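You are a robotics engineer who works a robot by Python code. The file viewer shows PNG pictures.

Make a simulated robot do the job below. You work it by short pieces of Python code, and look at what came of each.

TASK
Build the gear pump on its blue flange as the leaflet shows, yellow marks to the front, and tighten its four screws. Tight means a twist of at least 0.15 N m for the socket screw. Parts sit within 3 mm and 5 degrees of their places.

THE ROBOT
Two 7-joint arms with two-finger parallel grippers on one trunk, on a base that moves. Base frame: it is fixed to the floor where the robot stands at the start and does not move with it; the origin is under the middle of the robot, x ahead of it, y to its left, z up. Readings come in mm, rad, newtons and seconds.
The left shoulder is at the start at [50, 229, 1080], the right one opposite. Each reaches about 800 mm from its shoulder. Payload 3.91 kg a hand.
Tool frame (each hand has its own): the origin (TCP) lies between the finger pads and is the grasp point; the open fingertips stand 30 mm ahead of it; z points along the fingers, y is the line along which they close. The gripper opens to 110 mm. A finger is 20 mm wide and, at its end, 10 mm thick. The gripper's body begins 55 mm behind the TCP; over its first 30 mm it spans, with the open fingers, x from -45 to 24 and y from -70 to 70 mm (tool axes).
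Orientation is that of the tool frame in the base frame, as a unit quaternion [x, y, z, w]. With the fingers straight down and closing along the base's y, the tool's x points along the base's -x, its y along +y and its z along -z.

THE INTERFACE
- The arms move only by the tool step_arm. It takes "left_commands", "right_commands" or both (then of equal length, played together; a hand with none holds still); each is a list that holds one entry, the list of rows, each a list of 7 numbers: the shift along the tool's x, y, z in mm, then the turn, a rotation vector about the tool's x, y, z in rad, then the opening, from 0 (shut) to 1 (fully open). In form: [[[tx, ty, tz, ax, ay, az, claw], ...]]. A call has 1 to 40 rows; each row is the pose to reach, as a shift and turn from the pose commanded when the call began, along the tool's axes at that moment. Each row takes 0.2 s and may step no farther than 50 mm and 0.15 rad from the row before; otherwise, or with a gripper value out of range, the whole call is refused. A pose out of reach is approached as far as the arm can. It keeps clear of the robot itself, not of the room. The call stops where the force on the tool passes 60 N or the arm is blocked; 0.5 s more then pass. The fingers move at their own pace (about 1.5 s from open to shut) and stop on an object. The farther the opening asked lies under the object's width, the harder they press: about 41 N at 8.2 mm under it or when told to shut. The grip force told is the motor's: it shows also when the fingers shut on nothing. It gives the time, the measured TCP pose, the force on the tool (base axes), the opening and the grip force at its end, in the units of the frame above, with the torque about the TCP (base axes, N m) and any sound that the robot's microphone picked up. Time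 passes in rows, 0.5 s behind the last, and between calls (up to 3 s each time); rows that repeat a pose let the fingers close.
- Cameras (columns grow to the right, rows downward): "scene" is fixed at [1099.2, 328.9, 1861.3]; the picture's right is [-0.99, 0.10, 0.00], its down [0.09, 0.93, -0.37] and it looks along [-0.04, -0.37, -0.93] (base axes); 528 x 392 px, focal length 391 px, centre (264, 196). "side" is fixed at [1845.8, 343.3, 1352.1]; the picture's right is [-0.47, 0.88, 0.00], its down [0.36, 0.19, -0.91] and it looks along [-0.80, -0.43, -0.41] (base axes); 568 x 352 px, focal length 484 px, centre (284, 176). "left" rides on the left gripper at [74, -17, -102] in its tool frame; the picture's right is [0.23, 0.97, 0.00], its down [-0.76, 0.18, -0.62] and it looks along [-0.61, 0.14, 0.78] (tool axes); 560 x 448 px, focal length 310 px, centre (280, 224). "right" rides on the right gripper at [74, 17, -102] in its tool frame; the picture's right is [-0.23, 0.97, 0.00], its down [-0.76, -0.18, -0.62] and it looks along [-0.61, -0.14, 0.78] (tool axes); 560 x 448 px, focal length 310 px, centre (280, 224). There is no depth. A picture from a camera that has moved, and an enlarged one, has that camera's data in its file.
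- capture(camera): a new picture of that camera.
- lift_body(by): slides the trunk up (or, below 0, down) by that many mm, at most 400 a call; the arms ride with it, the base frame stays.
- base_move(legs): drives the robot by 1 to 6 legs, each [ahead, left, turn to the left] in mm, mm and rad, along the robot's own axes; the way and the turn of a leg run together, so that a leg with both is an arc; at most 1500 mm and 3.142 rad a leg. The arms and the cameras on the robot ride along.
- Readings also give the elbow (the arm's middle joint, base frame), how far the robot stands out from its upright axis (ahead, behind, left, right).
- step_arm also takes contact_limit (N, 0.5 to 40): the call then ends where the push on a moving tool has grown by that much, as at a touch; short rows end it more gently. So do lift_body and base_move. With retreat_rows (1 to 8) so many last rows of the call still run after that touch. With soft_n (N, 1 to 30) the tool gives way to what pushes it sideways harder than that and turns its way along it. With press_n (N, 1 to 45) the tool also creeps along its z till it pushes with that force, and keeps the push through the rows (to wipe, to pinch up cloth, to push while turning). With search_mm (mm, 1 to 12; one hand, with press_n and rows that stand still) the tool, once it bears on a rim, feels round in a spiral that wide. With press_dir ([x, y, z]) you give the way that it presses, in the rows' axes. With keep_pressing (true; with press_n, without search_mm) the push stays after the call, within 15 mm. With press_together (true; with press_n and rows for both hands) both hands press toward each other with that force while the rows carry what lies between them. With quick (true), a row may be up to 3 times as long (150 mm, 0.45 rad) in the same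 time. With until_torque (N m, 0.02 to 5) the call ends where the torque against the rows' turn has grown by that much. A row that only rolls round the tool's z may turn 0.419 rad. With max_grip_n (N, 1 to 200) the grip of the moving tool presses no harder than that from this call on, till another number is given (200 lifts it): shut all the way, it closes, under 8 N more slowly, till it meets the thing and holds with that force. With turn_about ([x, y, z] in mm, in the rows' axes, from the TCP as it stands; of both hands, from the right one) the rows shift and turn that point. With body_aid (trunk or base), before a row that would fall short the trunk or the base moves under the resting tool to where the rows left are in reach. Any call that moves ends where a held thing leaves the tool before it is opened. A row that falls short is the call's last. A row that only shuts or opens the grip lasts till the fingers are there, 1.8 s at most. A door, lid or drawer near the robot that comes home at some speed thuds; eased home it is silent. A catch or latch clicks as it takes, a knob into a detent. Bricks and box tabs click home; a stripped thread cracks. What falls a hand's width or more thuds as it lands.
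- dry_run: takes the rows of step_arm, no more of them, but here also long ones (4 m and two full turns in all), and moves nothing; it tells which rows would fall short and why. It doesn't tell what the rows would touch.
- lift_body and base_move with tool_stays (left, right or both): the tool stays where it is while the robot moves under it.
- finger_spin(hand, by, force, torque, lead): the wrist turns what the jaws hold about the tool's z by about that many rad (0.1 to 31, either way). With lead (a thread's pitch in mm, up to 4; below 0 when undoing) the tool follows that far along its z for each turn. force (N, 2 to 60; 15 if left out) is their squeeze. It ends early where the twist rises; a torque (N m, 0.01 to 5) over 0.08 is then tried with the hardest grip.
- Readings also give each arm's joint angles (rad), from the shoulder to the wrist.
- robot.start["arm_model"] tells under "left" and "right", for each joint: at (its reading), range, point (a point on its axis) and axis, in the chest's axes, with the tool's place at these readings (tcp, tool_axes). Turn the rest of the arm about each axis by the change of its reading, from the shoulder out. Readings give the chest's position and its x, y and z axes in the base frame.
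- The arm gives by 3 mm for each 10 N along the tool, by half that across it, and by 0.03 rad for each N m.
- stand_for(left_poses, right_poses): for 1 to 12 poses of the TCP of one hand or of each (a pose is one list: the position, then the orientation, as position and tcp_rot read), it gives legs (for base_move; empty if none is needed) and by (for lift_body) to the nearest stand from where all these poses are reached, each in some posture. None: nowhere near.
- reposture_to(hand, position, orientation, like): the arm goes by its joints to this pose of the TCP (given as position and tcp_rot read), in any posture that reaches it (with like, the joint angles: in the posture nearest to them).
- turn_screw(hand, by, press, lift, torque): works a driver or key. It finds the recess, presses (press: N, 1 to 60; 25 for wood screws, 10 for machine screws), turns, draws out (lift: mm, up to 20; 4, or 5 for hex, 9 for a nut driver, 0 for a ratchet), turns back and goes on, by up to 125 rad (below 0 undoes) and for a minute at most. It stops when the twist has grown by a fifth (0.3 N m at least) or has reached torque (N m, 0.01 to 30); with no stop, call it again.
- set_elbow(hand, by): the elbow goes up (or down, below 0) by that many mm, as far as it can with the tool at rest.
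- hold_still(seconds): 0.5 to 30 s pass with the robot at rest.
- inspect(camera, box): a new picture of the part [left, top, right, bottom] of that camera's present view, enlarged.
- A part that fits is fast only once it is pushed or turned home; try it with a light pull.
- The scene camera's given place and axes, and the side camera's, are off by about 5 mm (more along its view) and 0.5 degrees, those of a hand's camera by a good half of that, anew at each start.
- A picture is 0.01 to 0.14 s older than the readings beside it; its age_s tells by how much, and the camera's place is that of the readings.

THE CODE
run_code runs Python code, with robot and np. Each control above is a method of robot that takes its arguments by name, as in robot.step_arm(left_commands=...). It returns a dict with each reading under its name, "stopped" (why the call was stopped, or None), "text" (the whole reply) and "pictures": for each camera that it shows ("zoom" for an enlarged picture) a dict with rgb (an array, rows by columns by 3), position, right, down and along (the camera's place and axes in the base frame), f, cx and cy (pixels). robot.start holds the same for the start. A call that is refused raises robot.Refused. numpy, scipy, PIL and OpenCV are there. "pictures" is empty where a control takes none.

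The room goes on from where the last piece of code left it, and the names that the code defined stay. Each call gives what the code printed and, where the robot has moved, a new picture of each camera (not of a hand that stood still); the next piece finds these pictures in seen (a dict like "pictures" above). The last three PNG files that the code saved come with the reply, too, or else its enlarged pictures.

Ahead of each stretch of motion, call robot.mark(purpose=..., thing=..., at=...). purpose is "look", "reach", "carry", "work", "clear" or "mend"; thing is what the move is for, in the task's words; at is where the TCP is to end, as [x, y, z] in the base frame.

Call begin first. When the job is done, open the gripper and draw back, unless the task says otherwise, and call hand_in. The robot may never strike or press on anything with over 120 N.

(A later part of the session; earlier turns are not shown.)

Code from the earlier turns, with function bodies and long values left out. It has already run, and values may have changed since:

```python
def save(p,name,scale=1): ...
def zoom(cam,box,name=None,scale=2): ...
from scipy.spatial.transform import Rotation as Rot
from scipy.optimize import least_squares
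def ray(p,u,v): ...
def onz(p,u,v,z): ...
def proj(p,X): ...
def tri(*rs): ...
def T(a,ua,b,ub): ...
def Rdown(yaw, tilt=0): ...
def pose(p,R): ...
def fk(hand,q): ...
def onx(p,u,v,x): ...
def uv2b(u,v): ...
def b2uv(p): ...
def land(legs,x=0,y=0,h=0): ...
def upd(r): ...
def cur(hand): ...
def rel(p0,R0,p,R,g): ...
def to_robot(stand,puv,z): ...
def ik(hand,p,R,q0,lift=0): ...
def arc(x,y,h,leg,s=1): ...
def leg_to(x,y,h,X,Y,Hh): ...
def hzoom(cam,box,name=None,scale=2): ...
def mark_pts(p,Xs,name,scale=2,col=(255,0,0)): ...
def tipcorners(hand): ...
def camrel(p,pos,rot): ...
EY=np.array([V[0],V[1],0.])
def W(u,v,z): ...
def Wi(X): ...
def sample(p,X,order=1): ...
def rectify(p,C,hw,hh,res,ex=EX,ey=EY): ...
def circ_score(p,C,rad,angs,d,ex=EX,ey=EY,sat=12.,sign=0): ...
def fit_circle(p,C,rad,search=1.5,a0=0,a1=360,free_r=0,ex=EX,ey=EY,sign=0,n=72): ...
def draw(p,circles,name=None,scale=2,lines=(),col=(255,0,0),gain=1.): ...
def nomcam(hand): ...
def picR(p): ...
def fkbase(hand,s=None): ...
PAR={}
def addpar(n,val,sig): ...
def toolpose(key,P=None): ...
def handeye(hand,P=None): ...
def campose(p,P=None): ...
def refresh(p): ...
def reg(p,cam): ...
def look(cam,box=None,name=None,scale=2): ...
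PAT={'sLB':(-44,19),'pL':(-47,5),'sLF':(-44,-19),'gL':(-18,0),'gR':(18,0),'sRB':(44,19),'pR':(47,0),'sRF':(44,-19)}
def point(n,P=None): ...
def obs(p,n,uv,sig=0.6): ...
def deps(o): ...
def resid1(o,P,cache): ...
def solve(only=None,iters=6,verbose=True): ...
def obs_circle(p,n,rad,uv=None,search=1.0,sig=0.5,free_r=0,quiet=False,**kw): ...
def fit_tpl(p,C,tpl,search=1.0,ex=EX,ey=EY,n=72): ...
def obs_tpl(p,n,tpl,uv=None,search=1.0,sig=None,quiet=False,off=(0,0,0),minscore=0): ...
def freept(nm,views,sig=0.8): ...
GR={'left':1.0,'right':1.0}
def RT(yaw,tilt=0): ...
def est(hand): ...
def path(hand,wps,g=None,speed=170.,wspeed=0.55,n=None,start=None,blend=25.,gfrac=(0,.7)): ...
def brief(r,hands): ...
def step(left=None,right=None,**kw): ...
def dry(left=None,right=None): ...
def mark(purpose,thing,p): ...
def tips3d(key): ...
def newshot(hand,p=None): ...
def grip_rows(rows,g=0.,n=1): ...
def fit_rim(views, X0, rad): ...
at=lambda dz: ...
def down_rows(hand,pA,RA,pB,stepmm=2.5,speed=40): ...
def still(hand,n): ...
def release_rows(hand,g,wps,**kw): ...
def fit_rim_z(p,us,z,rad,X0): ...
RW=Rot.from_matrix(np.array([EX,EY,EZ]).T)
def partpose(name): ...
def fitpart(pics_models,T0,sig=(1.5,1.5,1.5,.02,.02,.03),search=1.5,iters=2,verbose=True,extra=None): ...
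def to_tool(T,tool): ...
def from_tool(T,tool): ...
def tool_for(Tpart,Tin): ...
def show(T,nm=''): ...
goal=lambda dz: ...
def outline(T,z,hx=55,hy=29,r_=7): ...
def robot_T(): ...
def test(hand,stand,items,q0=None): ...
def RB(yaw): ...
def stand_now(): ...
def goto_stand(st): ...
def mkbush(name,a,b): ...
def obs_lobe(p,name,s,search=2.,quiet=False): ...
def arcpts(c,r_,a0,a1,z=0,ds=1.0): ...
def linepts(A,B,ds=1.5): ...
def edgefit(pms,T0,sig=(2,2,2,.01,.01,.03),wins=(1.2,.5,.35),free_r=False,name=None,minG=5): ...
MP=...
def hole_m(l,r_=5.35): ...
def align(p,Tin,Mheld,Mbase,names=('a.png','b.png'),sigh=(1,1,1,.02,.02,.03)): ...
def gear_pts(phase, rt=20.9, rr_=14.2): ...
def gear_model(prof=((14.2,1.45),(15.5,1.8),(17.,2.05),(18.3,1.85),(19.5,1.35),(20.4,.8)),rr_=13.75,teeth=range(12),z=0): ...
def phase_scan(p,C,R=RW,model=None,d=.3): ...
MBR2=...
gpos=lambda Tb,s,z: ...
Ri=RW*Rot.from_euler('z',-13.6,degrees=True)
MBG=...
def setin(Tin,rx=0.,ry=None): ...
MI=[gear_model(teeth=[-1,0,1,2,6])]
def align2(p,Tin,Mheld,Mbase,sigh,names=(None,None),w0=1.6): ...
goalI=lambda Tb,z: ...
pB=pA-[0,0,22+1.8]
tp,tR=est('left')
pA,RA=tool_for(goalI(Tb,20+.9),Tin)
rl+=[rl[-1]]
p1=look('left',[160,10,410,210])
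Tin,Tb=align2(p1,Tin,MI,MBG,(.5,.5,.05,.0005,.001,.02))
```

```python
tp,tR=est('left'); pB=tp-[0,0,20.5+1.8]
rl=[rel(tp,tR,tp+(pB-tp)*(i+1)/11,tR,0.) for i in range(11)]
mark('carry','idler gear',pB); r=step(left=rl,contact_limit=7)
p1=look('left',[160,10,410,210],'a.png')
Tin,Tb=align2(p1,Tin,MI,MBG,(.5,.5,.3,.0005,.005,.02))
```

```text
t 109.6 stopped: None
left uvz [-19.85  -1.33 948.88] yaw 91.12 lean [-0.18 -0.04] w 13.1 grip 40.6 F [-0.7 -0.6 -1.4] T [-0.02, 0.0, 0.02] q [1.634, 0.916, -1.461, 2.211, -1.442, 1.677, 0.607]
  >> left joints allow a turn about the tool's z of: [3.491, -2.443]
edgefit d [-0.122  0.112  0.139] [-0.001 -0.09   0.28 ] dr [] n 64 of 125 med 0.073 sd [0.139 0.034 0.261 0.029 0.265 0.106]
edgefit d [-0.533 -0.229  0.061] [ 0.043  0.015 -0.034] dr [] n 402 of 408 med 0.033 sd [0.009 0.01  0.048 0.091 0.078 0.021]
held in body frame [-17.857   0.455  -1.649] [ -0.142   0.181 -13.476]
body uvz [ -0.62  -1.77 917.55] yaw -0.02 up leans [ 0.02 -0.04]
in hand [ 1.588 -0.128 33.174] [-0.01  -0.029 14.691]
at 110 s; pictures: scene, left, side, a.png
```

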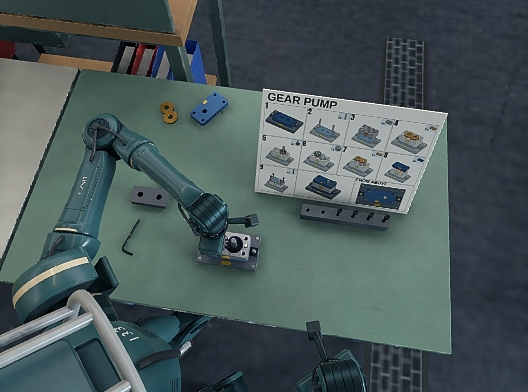

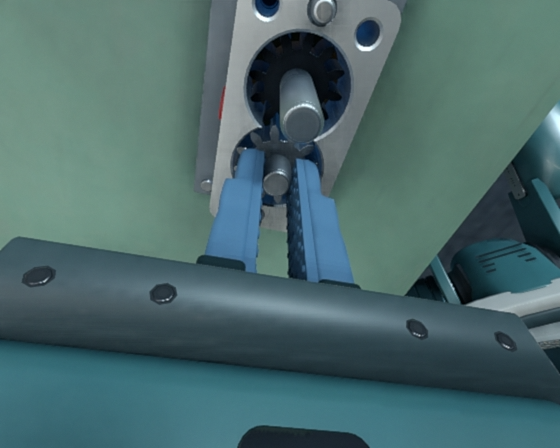

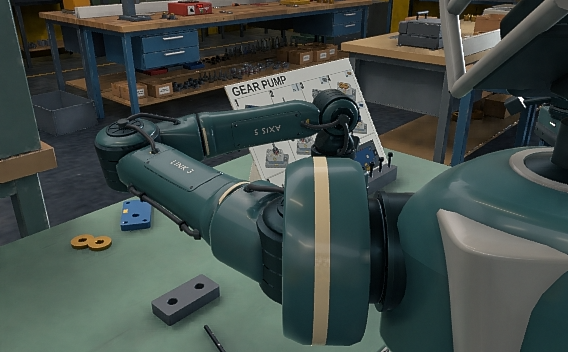

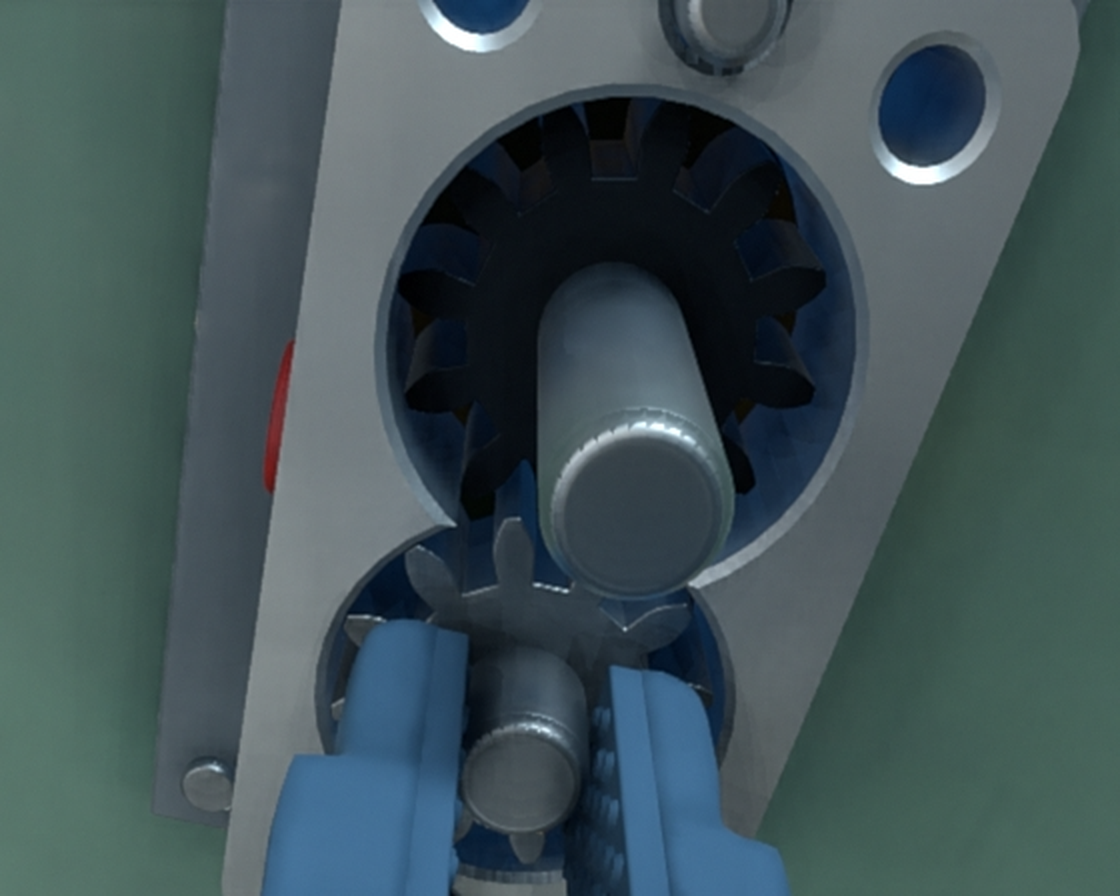

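```python
mark('carry','idler gear',est('left')[0]); r=step(left=[[0,0,0,0,0,0,30/110]])
p1=look('left',[160,10,410,210],'a.png')
Tb=edgefit([(p1,MBG)],partpose('pump'),sig=(2,2,2,.002,.002,.004),wins=(1.6,.45,.3))
Ti=edgefit([(p1,[gear_model(teeth=[1,2,3,-2,-1,4,8,6,5,7]),arcpts((0,0),5.55,0,360,15.95,.5)])],goalI(Tb,-8.5),sig=(.3,.3,2,.003,.003,.03),wins=(.9,.5,.3),name='b.png'); print(to_tool(Ti,Tb)[0])
```

```text
t 110.4 stopped: None
left uvz [-19.9   -1.05 948.93] yaw 91.21 lean [-0.18 -0.05] w 30.0 grip 0.0 F [ 0.5  0.5 -1.3] T [-0.02, -0.02, 0.0] q [1.634, 0.918, -1.461, 2.21, -1.442, 1.677, 0.607]
  >> left_mean force: [0.14, 0.39, -0.99]
  >> right_mean force: [-0.07, 0.15, 0.33]
  >> left joints allow a turn about the tool's z of: [3.491, -2.443]
edgefit d [-0.548 -0.435  0.072] [ 0.055 -0.067  0.037] dr [] n 386 of 408 med 0.036 sd [0.011 0.012 0.058 0.1   0.101 0.03 ]
edgefit d [ 0.037 -0.291  0.025] [-0.681 -0.098  0.535] dr [] n 195 of 319 med 0.056 sd [0.087 0.015 0.155 0.096 0.106 0.052]
[-18.218   0.564  -8.475]
at 110 s; pictures: scene, left, side, a.png, b.png
```

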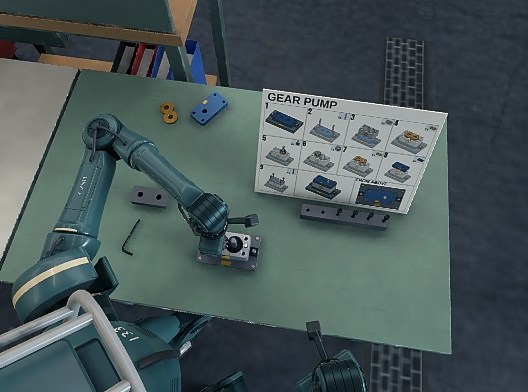

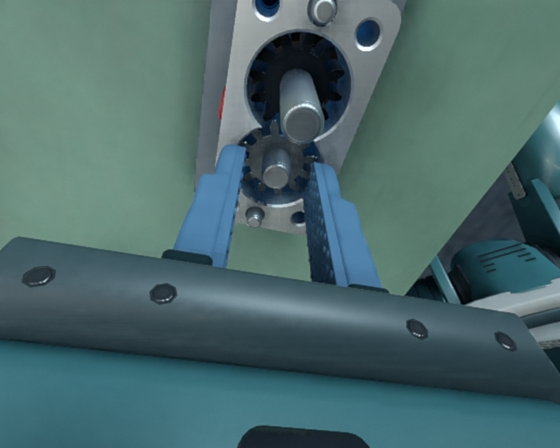

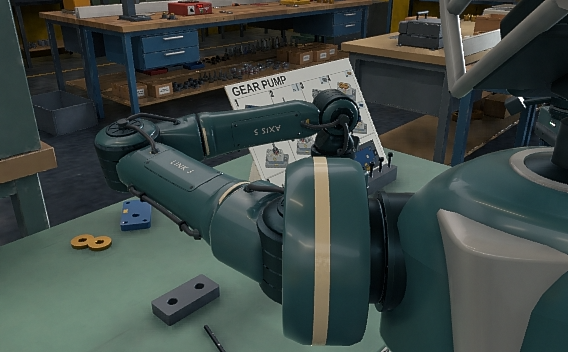

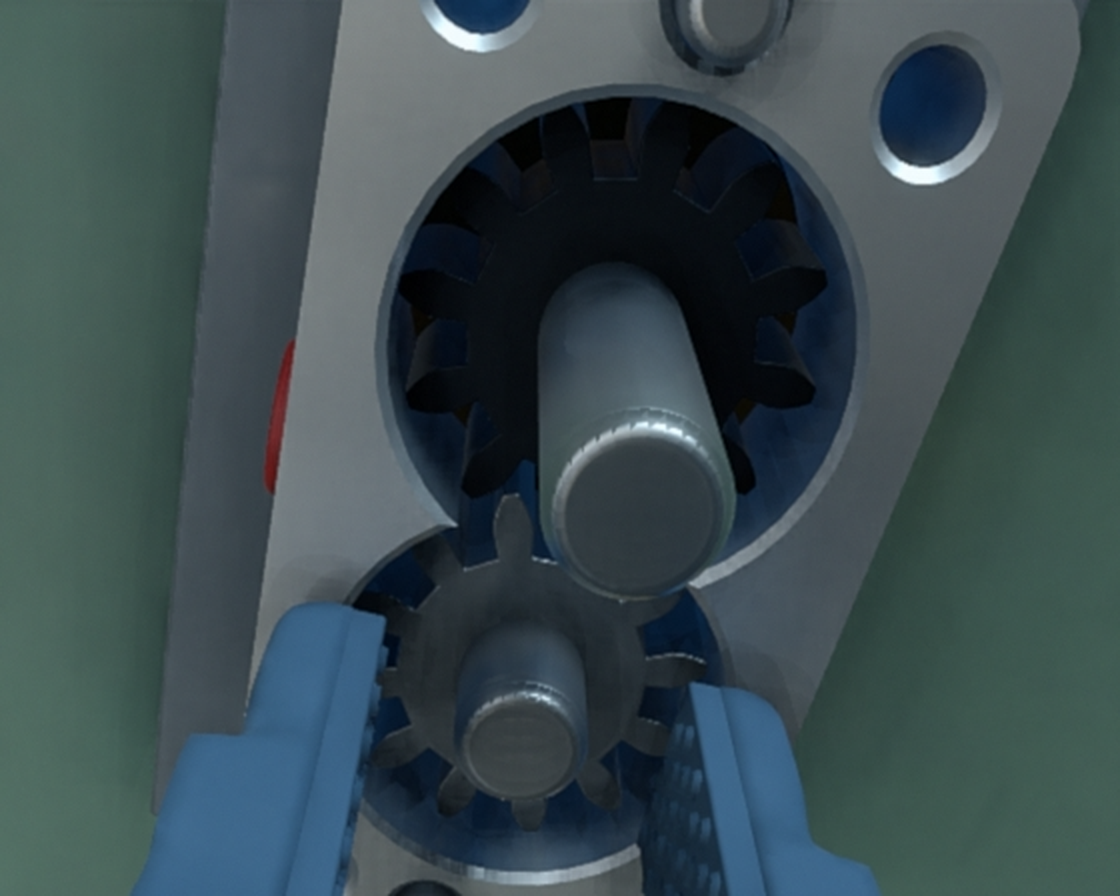

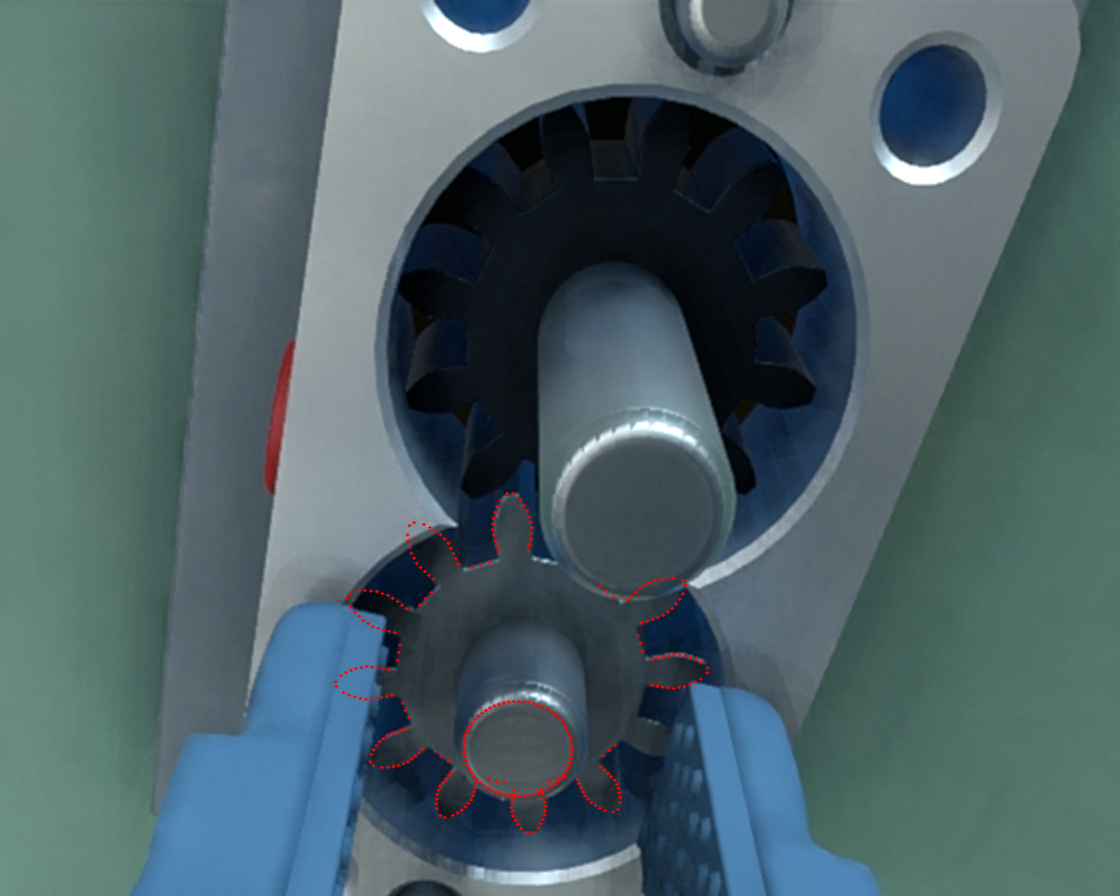

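```python
tp,tR=est('left'); u,v,z,a=PAR['bushA']; yb=np.degrees(a)+90; tgt=W(u,v,z+52)
rl=path('left',[(tp+[0,0,48],RT(91)),(W(-150,200,985),RT(150)),(tgt+[0,0,30],RT(yb)),(tgt,RT(yb))],g=52/110,speed=150,wspeed=.62,blend=25,gfrac=(.2,.7))
if dry(left=rl):
    mark('reach','second bush plate',tgt); r=step(left=rl)
    p1=look('left',[170,55,390,231]); ps=look('scene',[195,212,265,272],'b.png')
    Tp=edgefit([(p1,MP)],partpose('bushA'),sig=(2,2,2,.002,.002,.03),wins=(2,.6,.35),name='a.png'); show(Tp); print(to_tool(Tp,est('left'))[0])
```

```text
dry: every row is in reach
t 115.1 stopped: None
left uvz [-262.26  384.64  907.24] yaw -147.56 lean [-0.05 -0.19] w 52.1 grip 0.1 F [-0.3  0.  -0.3] T [-0.02, 0.03, 0.01] q [1.538, 1.333, -1.501, 1.04, -1.595, 1.604, 1.127]
  >> left joints allow a turn about the tool's z of: [4.014, -1.745]
edgefit d [-0.014  0.     0.055] [ 0.037 -0.161 -0.108] dr [] n 288 of 298 med 0.036 sd [0.018 0.027 0.073 0.085 0.073 0.03 ]
 uvz [-259.61  384.57  857.96] yaw 122.29 up leans [ 0.12 -0.12]
[-1.496  2.148 49.253]
at 115 s; pictures: scene, left, side, b.png, a.png
```

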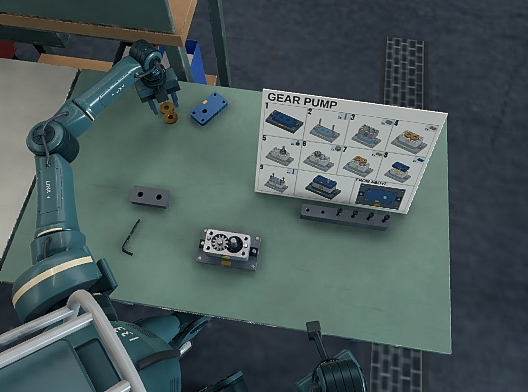

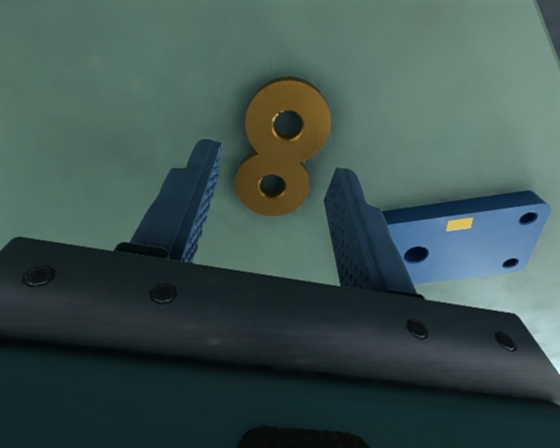

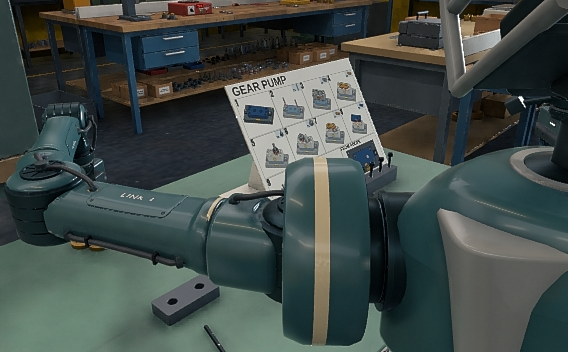

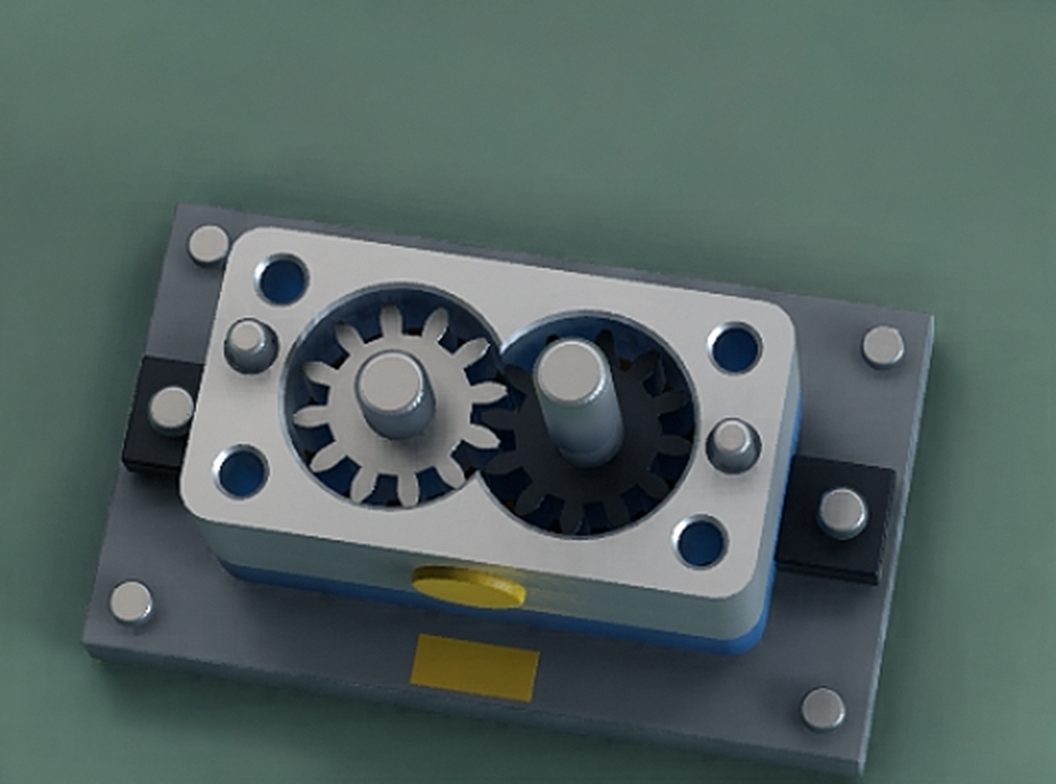

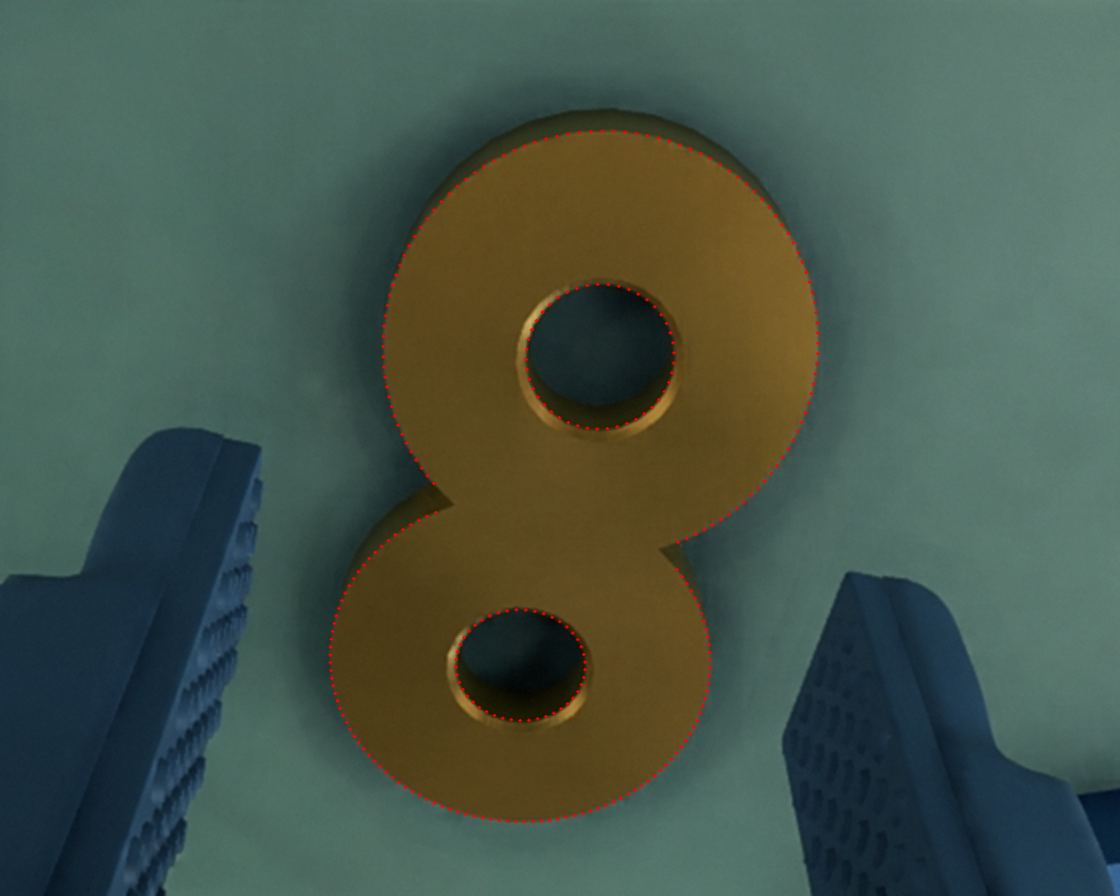

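```python
tp,tR=est('left'); tgt=Tp[0]+[0,0,30-4.6]; tgt[:2]=tp[:2]+.7*(tgt-tp)[:2]; Rg=RT(212.3)
rl=path('left',[(tgt,Rg)],speed=45)
mark('reach','second bush plate',tgt); r=step(left=rl)
p1=look('left',[165,70,385,246])
Tp2=edgefit([(p1,MP)],Tp,sig=(2,2,2,.003,.003,.03),wins=(2,.6,.35)); Tin=to_tool(Tp2,est('left')); print(Tin[0],np.degrees((Tin[1]*Rot.from_euler('x',np.pi)).as_rotvec()))
d=Tin[0]-[0,0,25.3]
if np.abs(d).max()<2.5:
    g=GR['left']; d=[float(x) for x in d*.85]
    r=step(left=[[*d,0,0,0,g],[*d,0,0,0,g],[*d,0,0,0,0.]] if np.abs(d).max()>.5 else [[0,0,0,0,0,0,0.]])
    p1=look('left',[165,70,385,246])
    Tp2=edgefit([(p1,MP)],Tp,sig=(2,2,2,.02,.02,.03),wins=(2,.6,.35),name='a.png'); Tin=to_tool(Tp2,est('left')); print(Tin[0],np.degrees((Tin[1]*Rot.from_euler('x',np.pi)).as_rotvec()))
```

```text
t 116.4 stopped: None
left uvz [-259.45  384.04  883.85] yaw -147.53 lean [ 0.03 -0.11] w 52.1 grip 0.1 F [-0.4 -0.2  0.7] T [-0.01, -0.01, 0.01] q [1.485, 1.332, -1.511, 1.045, -1.574, 1.541, 1.134]
  >> left joints allow a turn about the tool's z of: [4.014, -1.745]
edgefit d [-0.27  -0.202 -0.272] [-0.059 -0.032 -0.001] dr [] n 291 of 298 med 0.033 sd [0.017 0.025 0.06  0.089 0.061 0.03 ]
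[ 0.691  0.421 26.167] [-0.068  0.287  0.217]
t 117.5 stopped: None
left uvz [-259.47  385.01  884.7 ] yaw -147.83 lean [ 0.46 -0.04] w 37.8 grip 40.9 F [ 0.  -0.1  0.3] T [0.02, 0.0, -0.02] q [1.484, 1.333, -1.508, 1.044, -1.571, 1.538, 1.126]
  >> left_mean force: [-0.14, 0.04, -0.03]
  >> right_mean force: [0.25, -0.25, -0.13]
  >> left joints allow a turn about the tool's z of: [4.014, -1.745]
edgefit d [-0.34  -0.346 -0.041] [-0.019 -0.047 -0.066] dr [] n 277 of 298 med 0.037 sd [0.02  0.028 0.066 0.109 0.066 0.035]
[ 0.161 -0.072 26.873] [ 0.397  0.483 -0.006]
at 118 s; pictures: scene, left, side, a.png
```

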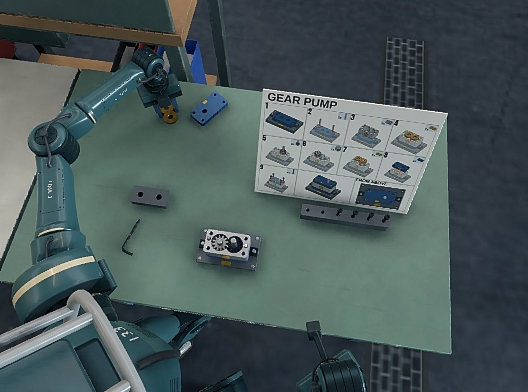

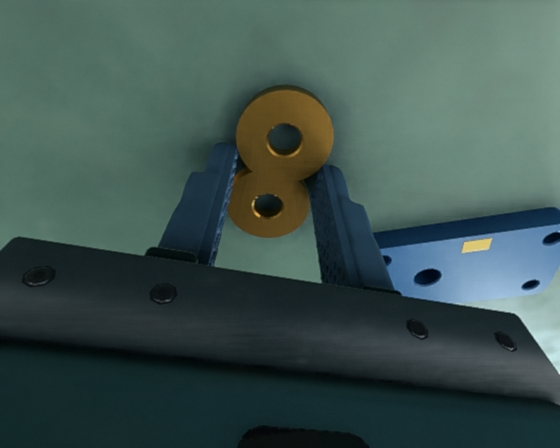

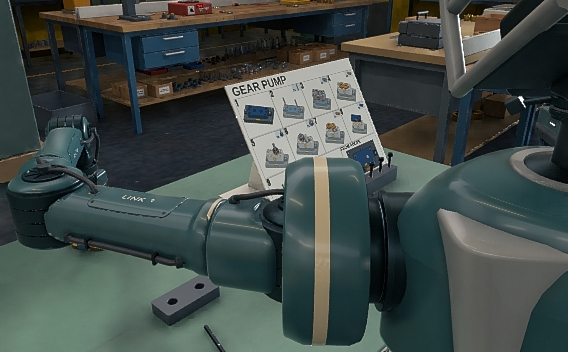

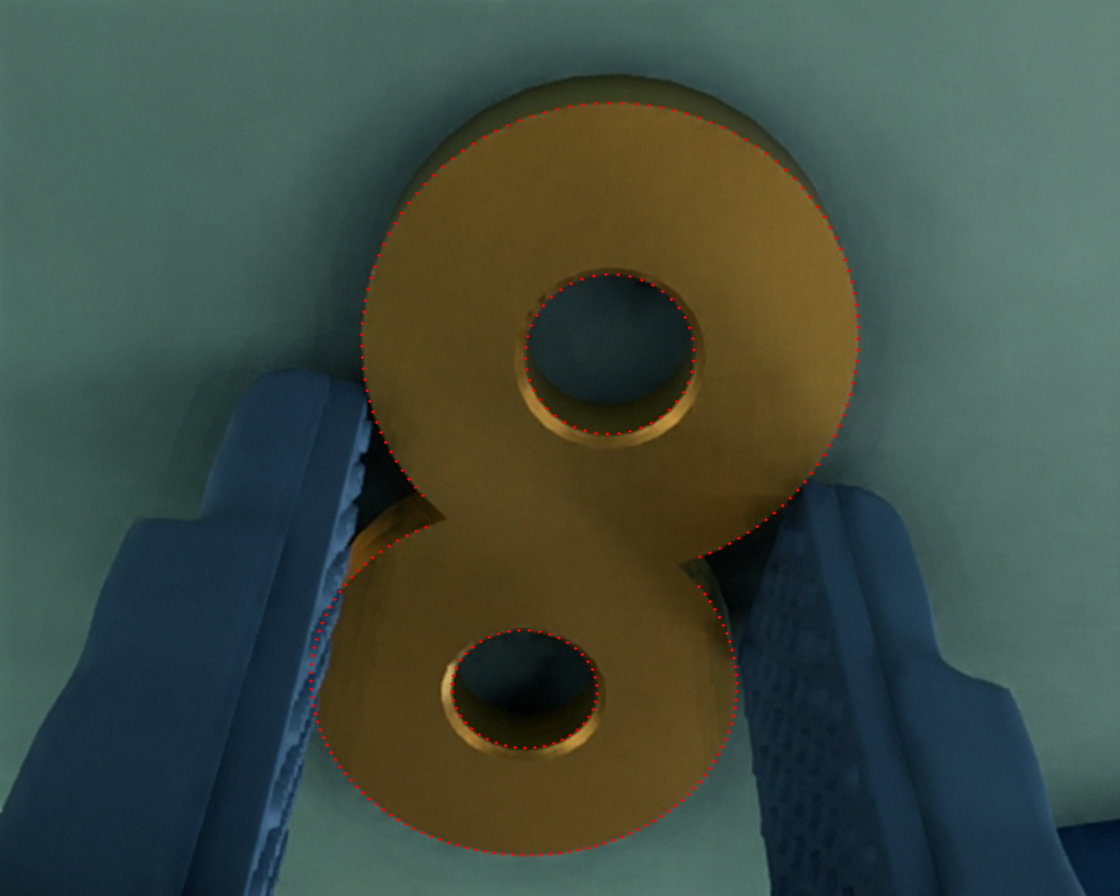

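```python
tp,tR=est('left'); tgt=tp+[0,0,18]
mark('carry','second bush plate',tgt); r=step(left=path('left',[(tgt,tR)],speed=50))
p1=look('left',[165,70,385,246])
Tp2=edgefit([(p1,MP)],from_tool(Tin,est('left')),sig=(1,1,1,.02,.02,.03),wins=(1,.5,.35),name='a.png'); Tin2=to_tool(Tp2,est('left')); print(Tin2[0],np.degrees((Tin2[1]*Rot.from_euler('x',np.pi)).as_rotvec()))
if abs(Tin2[0][2]-Tin[0][2])<.4 and r['left_gripper_width']>37:
    Tin=Tin2; tp,tR=est('left')
    pH,RH=tool_for((W(-1.1,-1.5,953+8+7),RW),Tin); print(Wi(pH))
    rl=path('left',[(tp+[0,0,35],tR),(W(-150,200,pH[2]+8),RT(150)),(pH+[0,0,12],RH),(pH,RH)],speed=130,wspeed=.55,blend=25)
    if dry(left=rl):
        mark('carry','second bush plate',pH); r=step(left=rl)
        p1=look('left',[150,10,410,242],'a.png')
```

```text
t 118.6 stopped: None
left uvz [-259.5   385.64  902.39] yaw -147.70 lean [ 0.4  -0.11] w 37.6 grip 41.7 F [ 0.5 -0.9 -1.6] T [0.03, -0.02, -0.01] q [1.518, 1.33, -1.491, 1.038, -1.59, 1.588, 1.126]
  >> left joints allow a turn about the tool's z of: [4.014, -1.745]
edgefit d [-0.055  0.057 -0.181] [ 0.054  0.135 -0.011] dr [] n 263 of 298 med 0.04 sd [0.02  0.029 0.067 0.111 0.068 0.037]
[ 0.091 -0.038 27.055] [0.451 0.348 0.004]
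[ -1.027  -1.325 995.054]
dry: every row is in reach
t 123.9 stopped: None
left uvz [  0.83  -4.31 992.14] yaw 89.80 lean [-0.55 -0.32] w 37.6 grip 40.3 F [ 0.6 -0.9 -1.6] T [0.01, 0.0, 0.02] q [1.714, 0.829, -1.403, 2.105, -1.335, 1.759, 0.588]
  >> left joints allow a turn about the tool's z of: [3.491, -2.443]
at 124 s; pictures: scene, left, side, a.png
```

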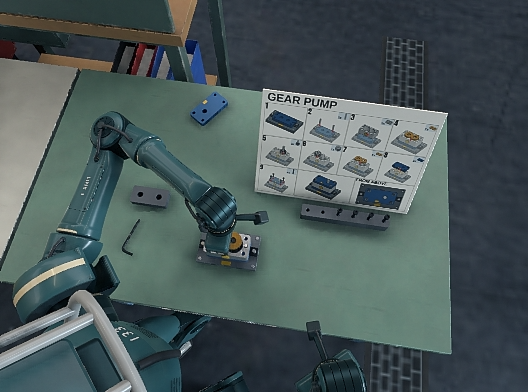

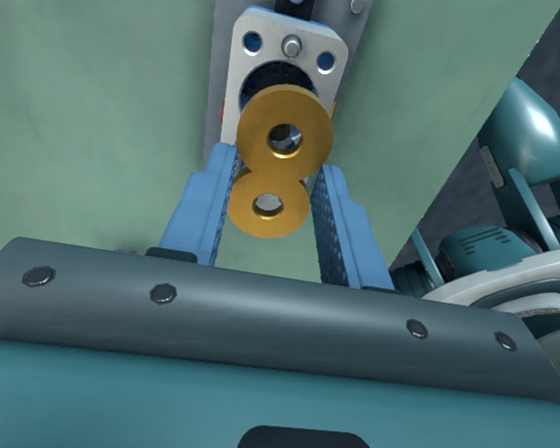

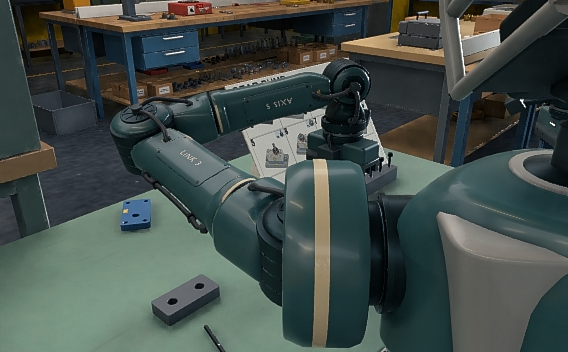

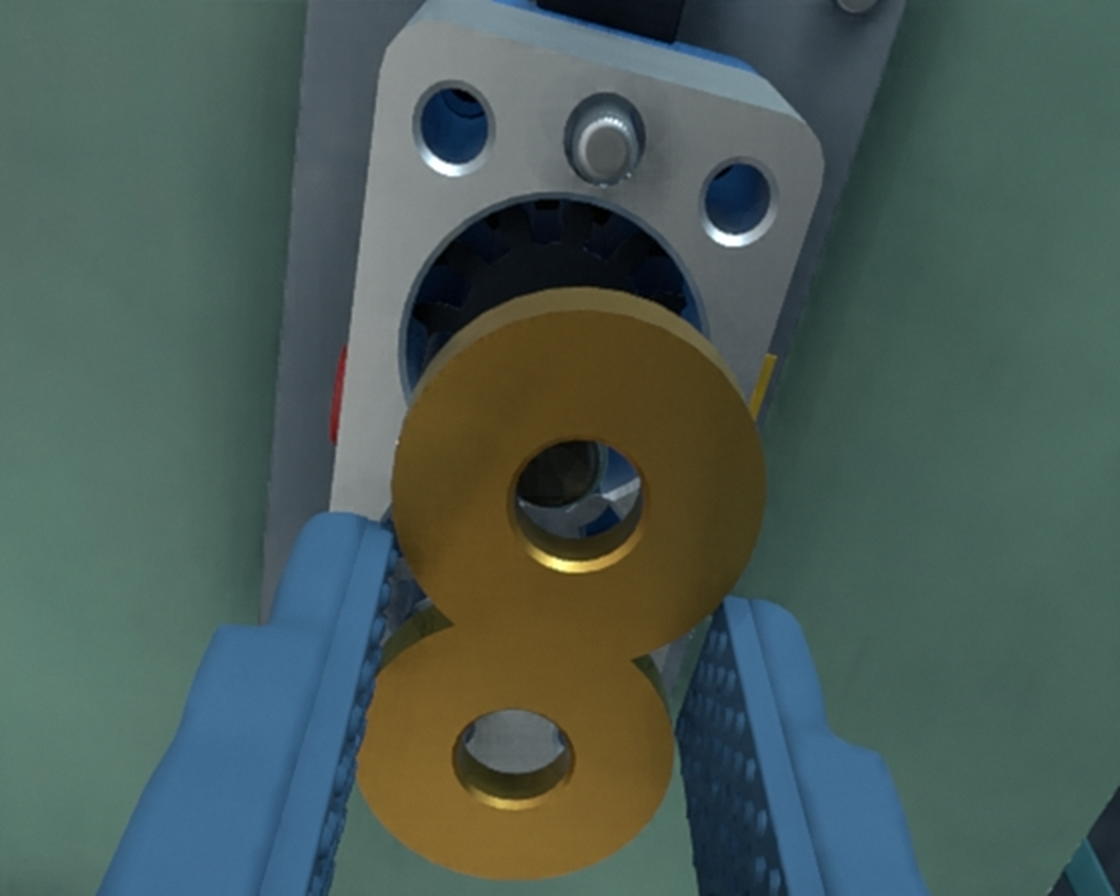

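```python
pt,pR_=partpose('pump')
Tbs=edgefit([(ps,hole_m(PAT['sRB'])+hole_m(PAT['sRF'])+hole_m(PAT['sLB'])+hole_m(PAT['sLF']))],(pt,pR_),sig=(1,1,.05,.001,.001,.01),wins=(.6,.5)); show(Tbs)
SH={}
for n,s,z in(('drv',1,35.6),('idl',-1,7.5)):
    C,sc=fit_tpl(ps,gpos(Tbs,s,z),[(0,5.55)],2.); SH[n]=Tbs[1].inv().apply(C-Tbs[0]); print(n,SH[n],sc)
Tin,Tb=align2(p1,Tin,MP,MBR2,(1,1,1,.02,.02,.03))
goalP=lambda Tb,z,o:(Tb[0]+Tb[1].apply([o[0],o[1],0])+[0,0,z],RW)
o=SH['drv']-[18,0,0]
pA,RA=tool_for(goalP(Tb,35.6+8+3.2,o),Tin); print(Wi(pA)-Wi(est('left')[0]))
rl=path('left',[(pA,RA)],n=3); rl+=[rl[-1]]
mark('carry','second bush plate',pA); r=step(left=rl)
p1=look('left',[150,10,410,242],'a.png')
Tin,Tb=align2(p1,Tin,MP,MBR2,(1,1,1,.02,.02,.03))
```

```text
edgefit d [ 0.122 -0.177 -0.001] [-0.032  0.002 -0.007] dr [] n 420 of 484 med 0.047 sd [0.01  0.016 0.049 0.062 0.046 0.014]
 uvz [ -1.24  -1.98 917.48] yaw 0.01 up leans [0.   0.03]
drv [18.204  0.92  35.601] 1.856600046157837
idl [-18.341   0.831   7.5  ] 1.9067492485046387
edgefit d [ 0.11  -0.043 -0.159] [ 0.063  0.134 -0.068] dr [] n 244 of 298 med 0.039 sd [0.037 0.014 0.076 0.114 0.08  0.04 ]
edgefit d [-0.913  0.001  0.999] [-0.012  1.295  0.02 ] dr [] n 358 of 374 med 0.053 sd [0.015 0.021 0.335 0.103 0.472 0.03 ]
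held in body frame [-0.401 -2.453 46.538] [ 0.202 -0.963 -0.214]
body uvz [ -0.2   -1.9  918.48] yaw 0.04 up leans [1.3  0.01]
in hand [-0.025 -0.053 27.214] [0.514 0.214 0.072]
[-0.608  3.453  0.26 ]
t 125.0 stopped: None
left uvz [ -1.01   0.29 994.3 ] yaw 89.91 lean [-0.31 -0.52] w 37.6 grip 41.3 F [-0.1  0.5 -1.9] T [-0.04, 0.0, -0.02] q [1.714, 0.843, -1.398, 2.1, -1.333, 1.761, 0.572]
  >> left joints allow a turn about the tool's z of: [3.491, -2.443]
edgefit d [-0.005 -0.017  0.024] [-0.071  0.035  0.004] dr [] n 246 of 298 med 0.041 sd [0.037 0.014 0.075 0.114 0.077 0.04 ]
edgefit d [ 0.124 -0.167  0.764] [ 0.082  0.103 -0.024] dr [] n 348 of 374 med 0.052 sd [0.017 0.023 0.177 0.144 0.227 0.033]
held in body frame [-0.158  2.022 48.784] [-0.196  0.018 -0.092]
body uvz [ -1.24  -1.99 918.25] yaw -0.01 up leans [ 0.1  -0.08]
in hand [-0.024 -0.071 27.19 ] [0.444 0.179 0.067]
at 125 s; pictures: scene, left, side, a.png
```

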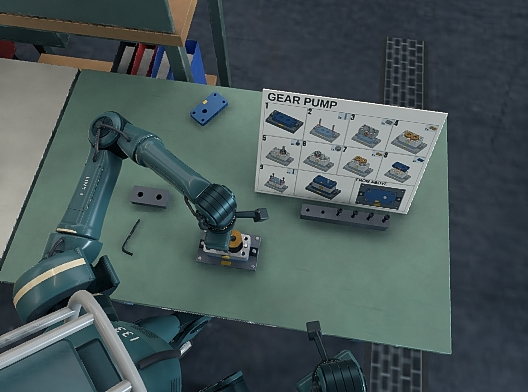

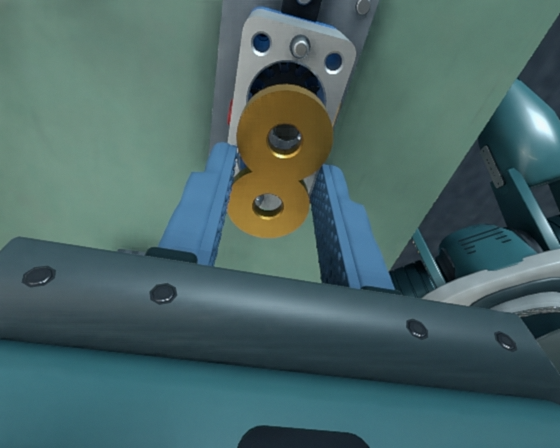

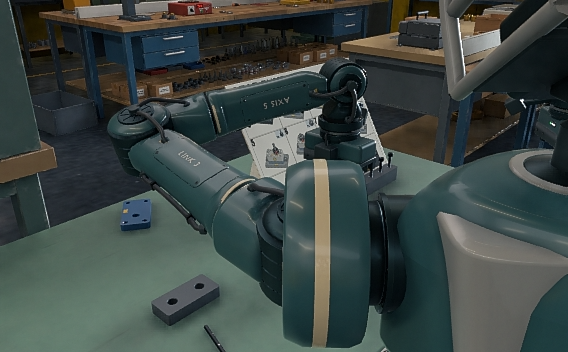

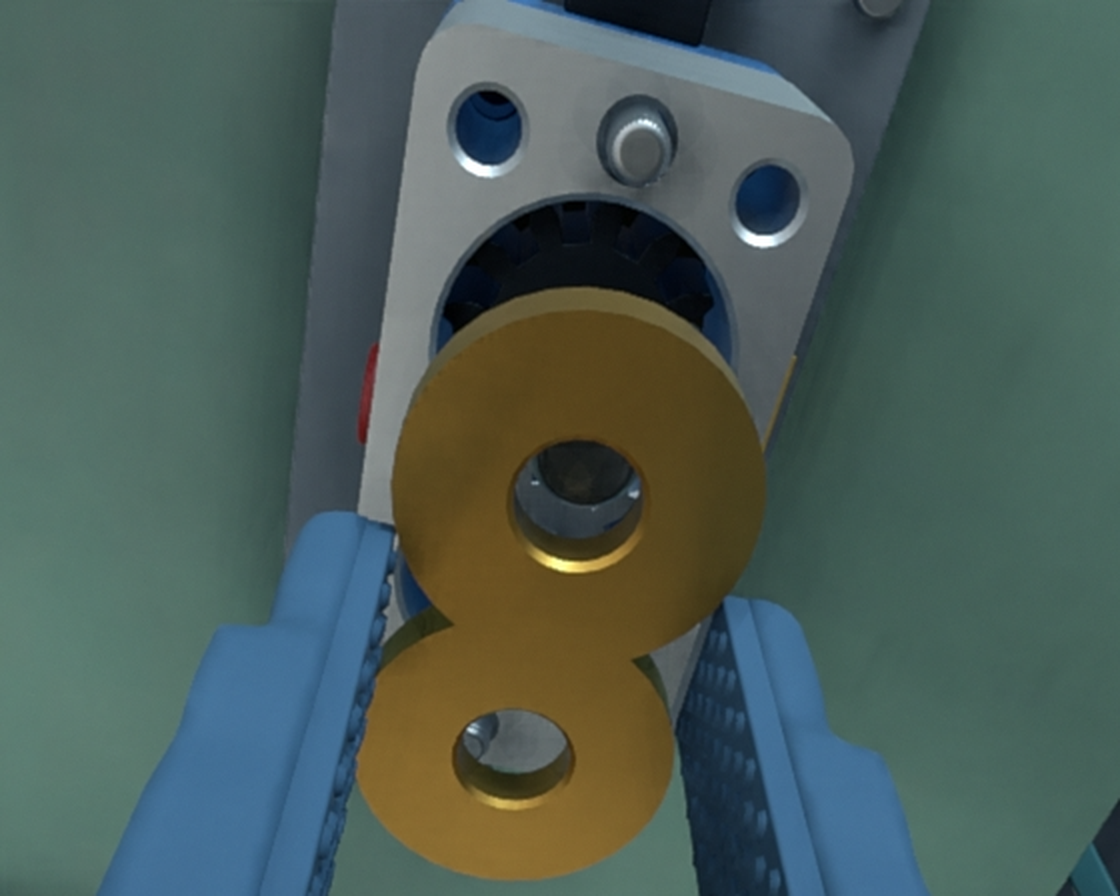

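```python
_ls=least_squares
def least_squares(f,x0,loss='linear',f_scale=1.,**kw):
    if loss!='cauchy': return _ls(f,x0,loss=loss,f_scale=f_scale,**kw)
    n=len(x0)
    def g(x):
        r_=f(x).copy(); d=r_[:-n]; r_[:-n]=np.sign(d)*f_scale*np.sqrt(np.log1p((d/f_scale)**2)); return r_
    return _ls(g,x0,**kw)
tp,tR=est('left')
pA,RA=tool_for(goalP(Tb,35.6+8+2,o),Tin); pB,_=tool_for(goalP(Tb,7.5+8+3.5,(0.1,.85)),Tin)
rl=path('left',[(pA,RA)],n=3)
rl+=[rel(tp,tR,pA+(pB-pA)*s,RA,0.) for s in [.04,.08,.12,.17,.25,.4,.55,.7,.85,1.]]
mark('carry','second bush plate',pB); r=step(left=rl,contact_limit=5)
p1=look('left',[150,10,410,242],'a.png')
Tin,Tb=align2(p1,Tin,MP,MBR2,(1,1,1,.02,.02,.03))
```

```text
t 127.9 stopped: None
left uvz [ -0.85  -1.42 962.96] yaw 89.92 lean [-0.3  -0.52] w 37.6 grip 41.0 F [ 0.8  0.1 -1.5] T [0.02, 0.01, 0.0] q [1.653, 0.852, -1.433, 2.129, -1.407, 1.71, 0.576]
  >> left joints allow a turn about the tool's z of: [3.491, -2.443]
edgefit d [ 0.024  0.022 -0.082] [-0.049  0.058 -0.017] dr [] n 215 of 298 med 0.054 sd [0.033 0.013 0.069 0.116 0.072 0.038]
edgefit d [ 0.027  0.168 -0.129] [0.036 0.016 0.048] dr [] n 365 of 374 med 0.034 sd [0.013 0.018 0.092 0.091 0.107 0.026]
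held in body frame [ 0.188  0.717 18.493] [-0.172  0.127 -0.218]
body uvz [ -1.07  -2.29 917.36] yaw 0.07 up leans [ 0.02 -0.04]
in hand [-0.042 -0.044 27.272] [0.394 0.121 0.084]
at 128 s; pictures: scene, left, side, a.png
```

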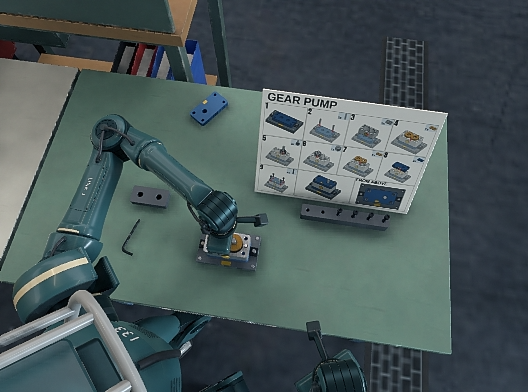

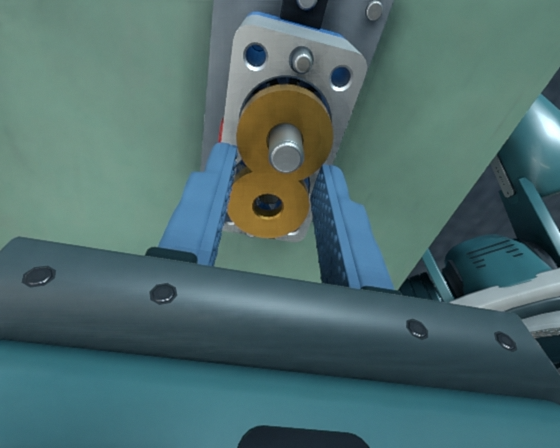

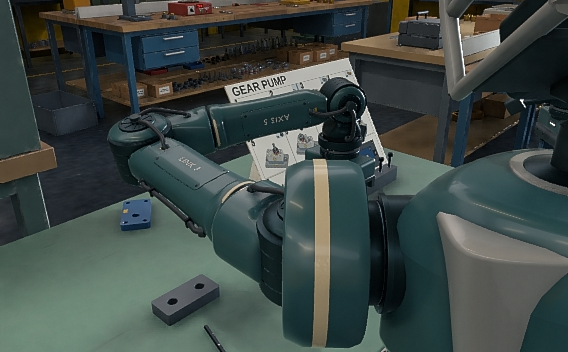

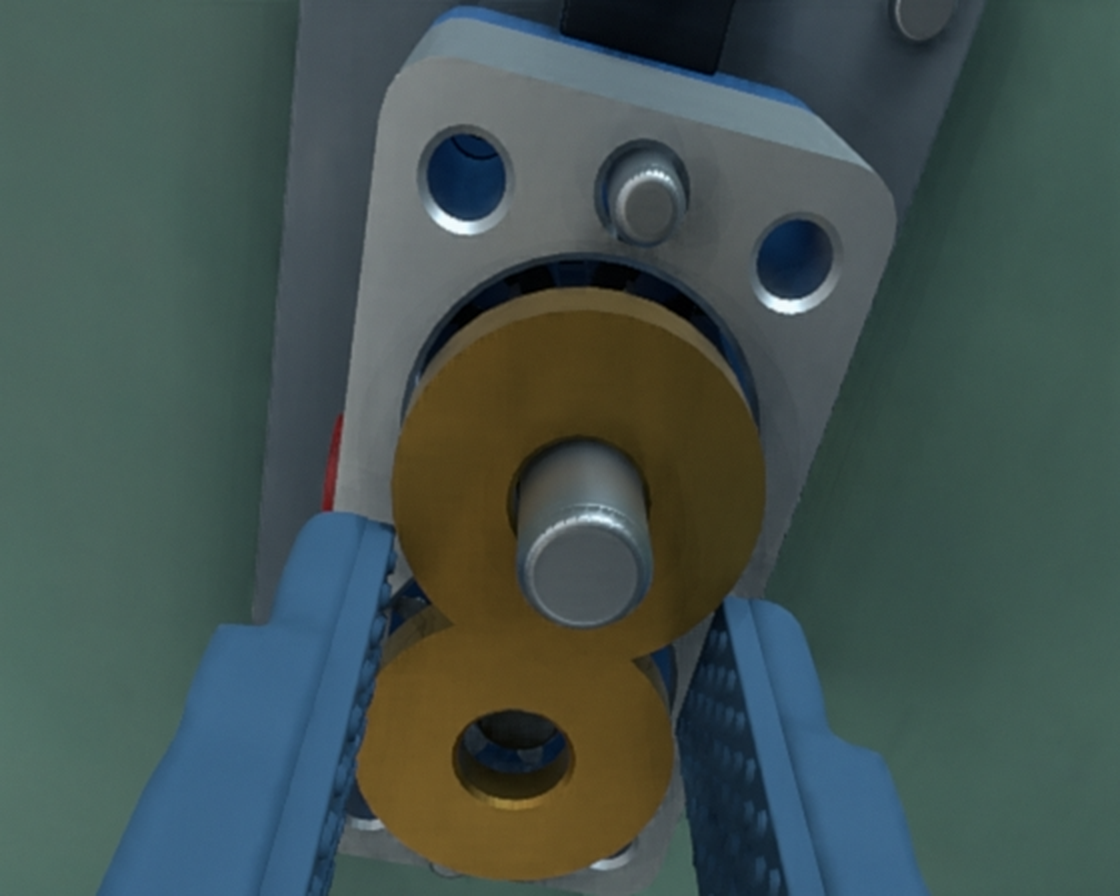

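```python
tp,tR=est('left')
pA,RA=tool_for(goalP(Tb,16,(0,.55)),Tin); pB,_=tool_for(goalP(Tb,3.0,(0,.3)),Tin)
rl=[rel(tp,tR,pA+(pB-pA)*s,RA,0.) for s in np.linspace(0,1,8)]
mark('carry','second bush plate',pB); r=step(left=rl,contact_limit=7)
p1=look('left',[150,10,410,242],'a.png')
Tin,Tb=align2(p1,Tin,MP,MBR2,(1,1,1,.02,.02,.03))
```

```text
t 129.9 stopped: None
left uvz [ -1.02  -1.7  947.63] yaw 90.40 lean [ 0.16 -0.53] w 37.6 grip 41.0 F [ 0.8  0.1 -0.3] T [-0.04, 0.0, -0.03] q [1.621, 0.862, -1.45, 2.149, -1.45, 1.679, 0.586]
  >> left joints allow a turn about the tool's z of: [3.491, -2.443]
edgefit d [-0.212  0.009  0.326] [-0.006 -0.302  0.119] dr [] n 186 of 298 med 0.037 sd [0.035 0.013 0.072 0.113 0.073 0.038]
edgefit d [-0.266 -0.026 -0.074] [0.037 0.056 0.013] dr [] n 364 of 374 med 0.034 sd [0.013 0.018 0.087 0.087 0.105 0.026]
held in body frame [0.005 0.349 3.32 ] [-0.136 -0.651  0.454]
body uvz [ -0.83  -2.03 917.41] yaw 0.03 up leans [ 0.06 -0.04]
in hand [ 0.167 -0.084 26.946] [ 0.388  0.424 -0.034]
at 130 s; pictures: scene, left, side, a.png
```

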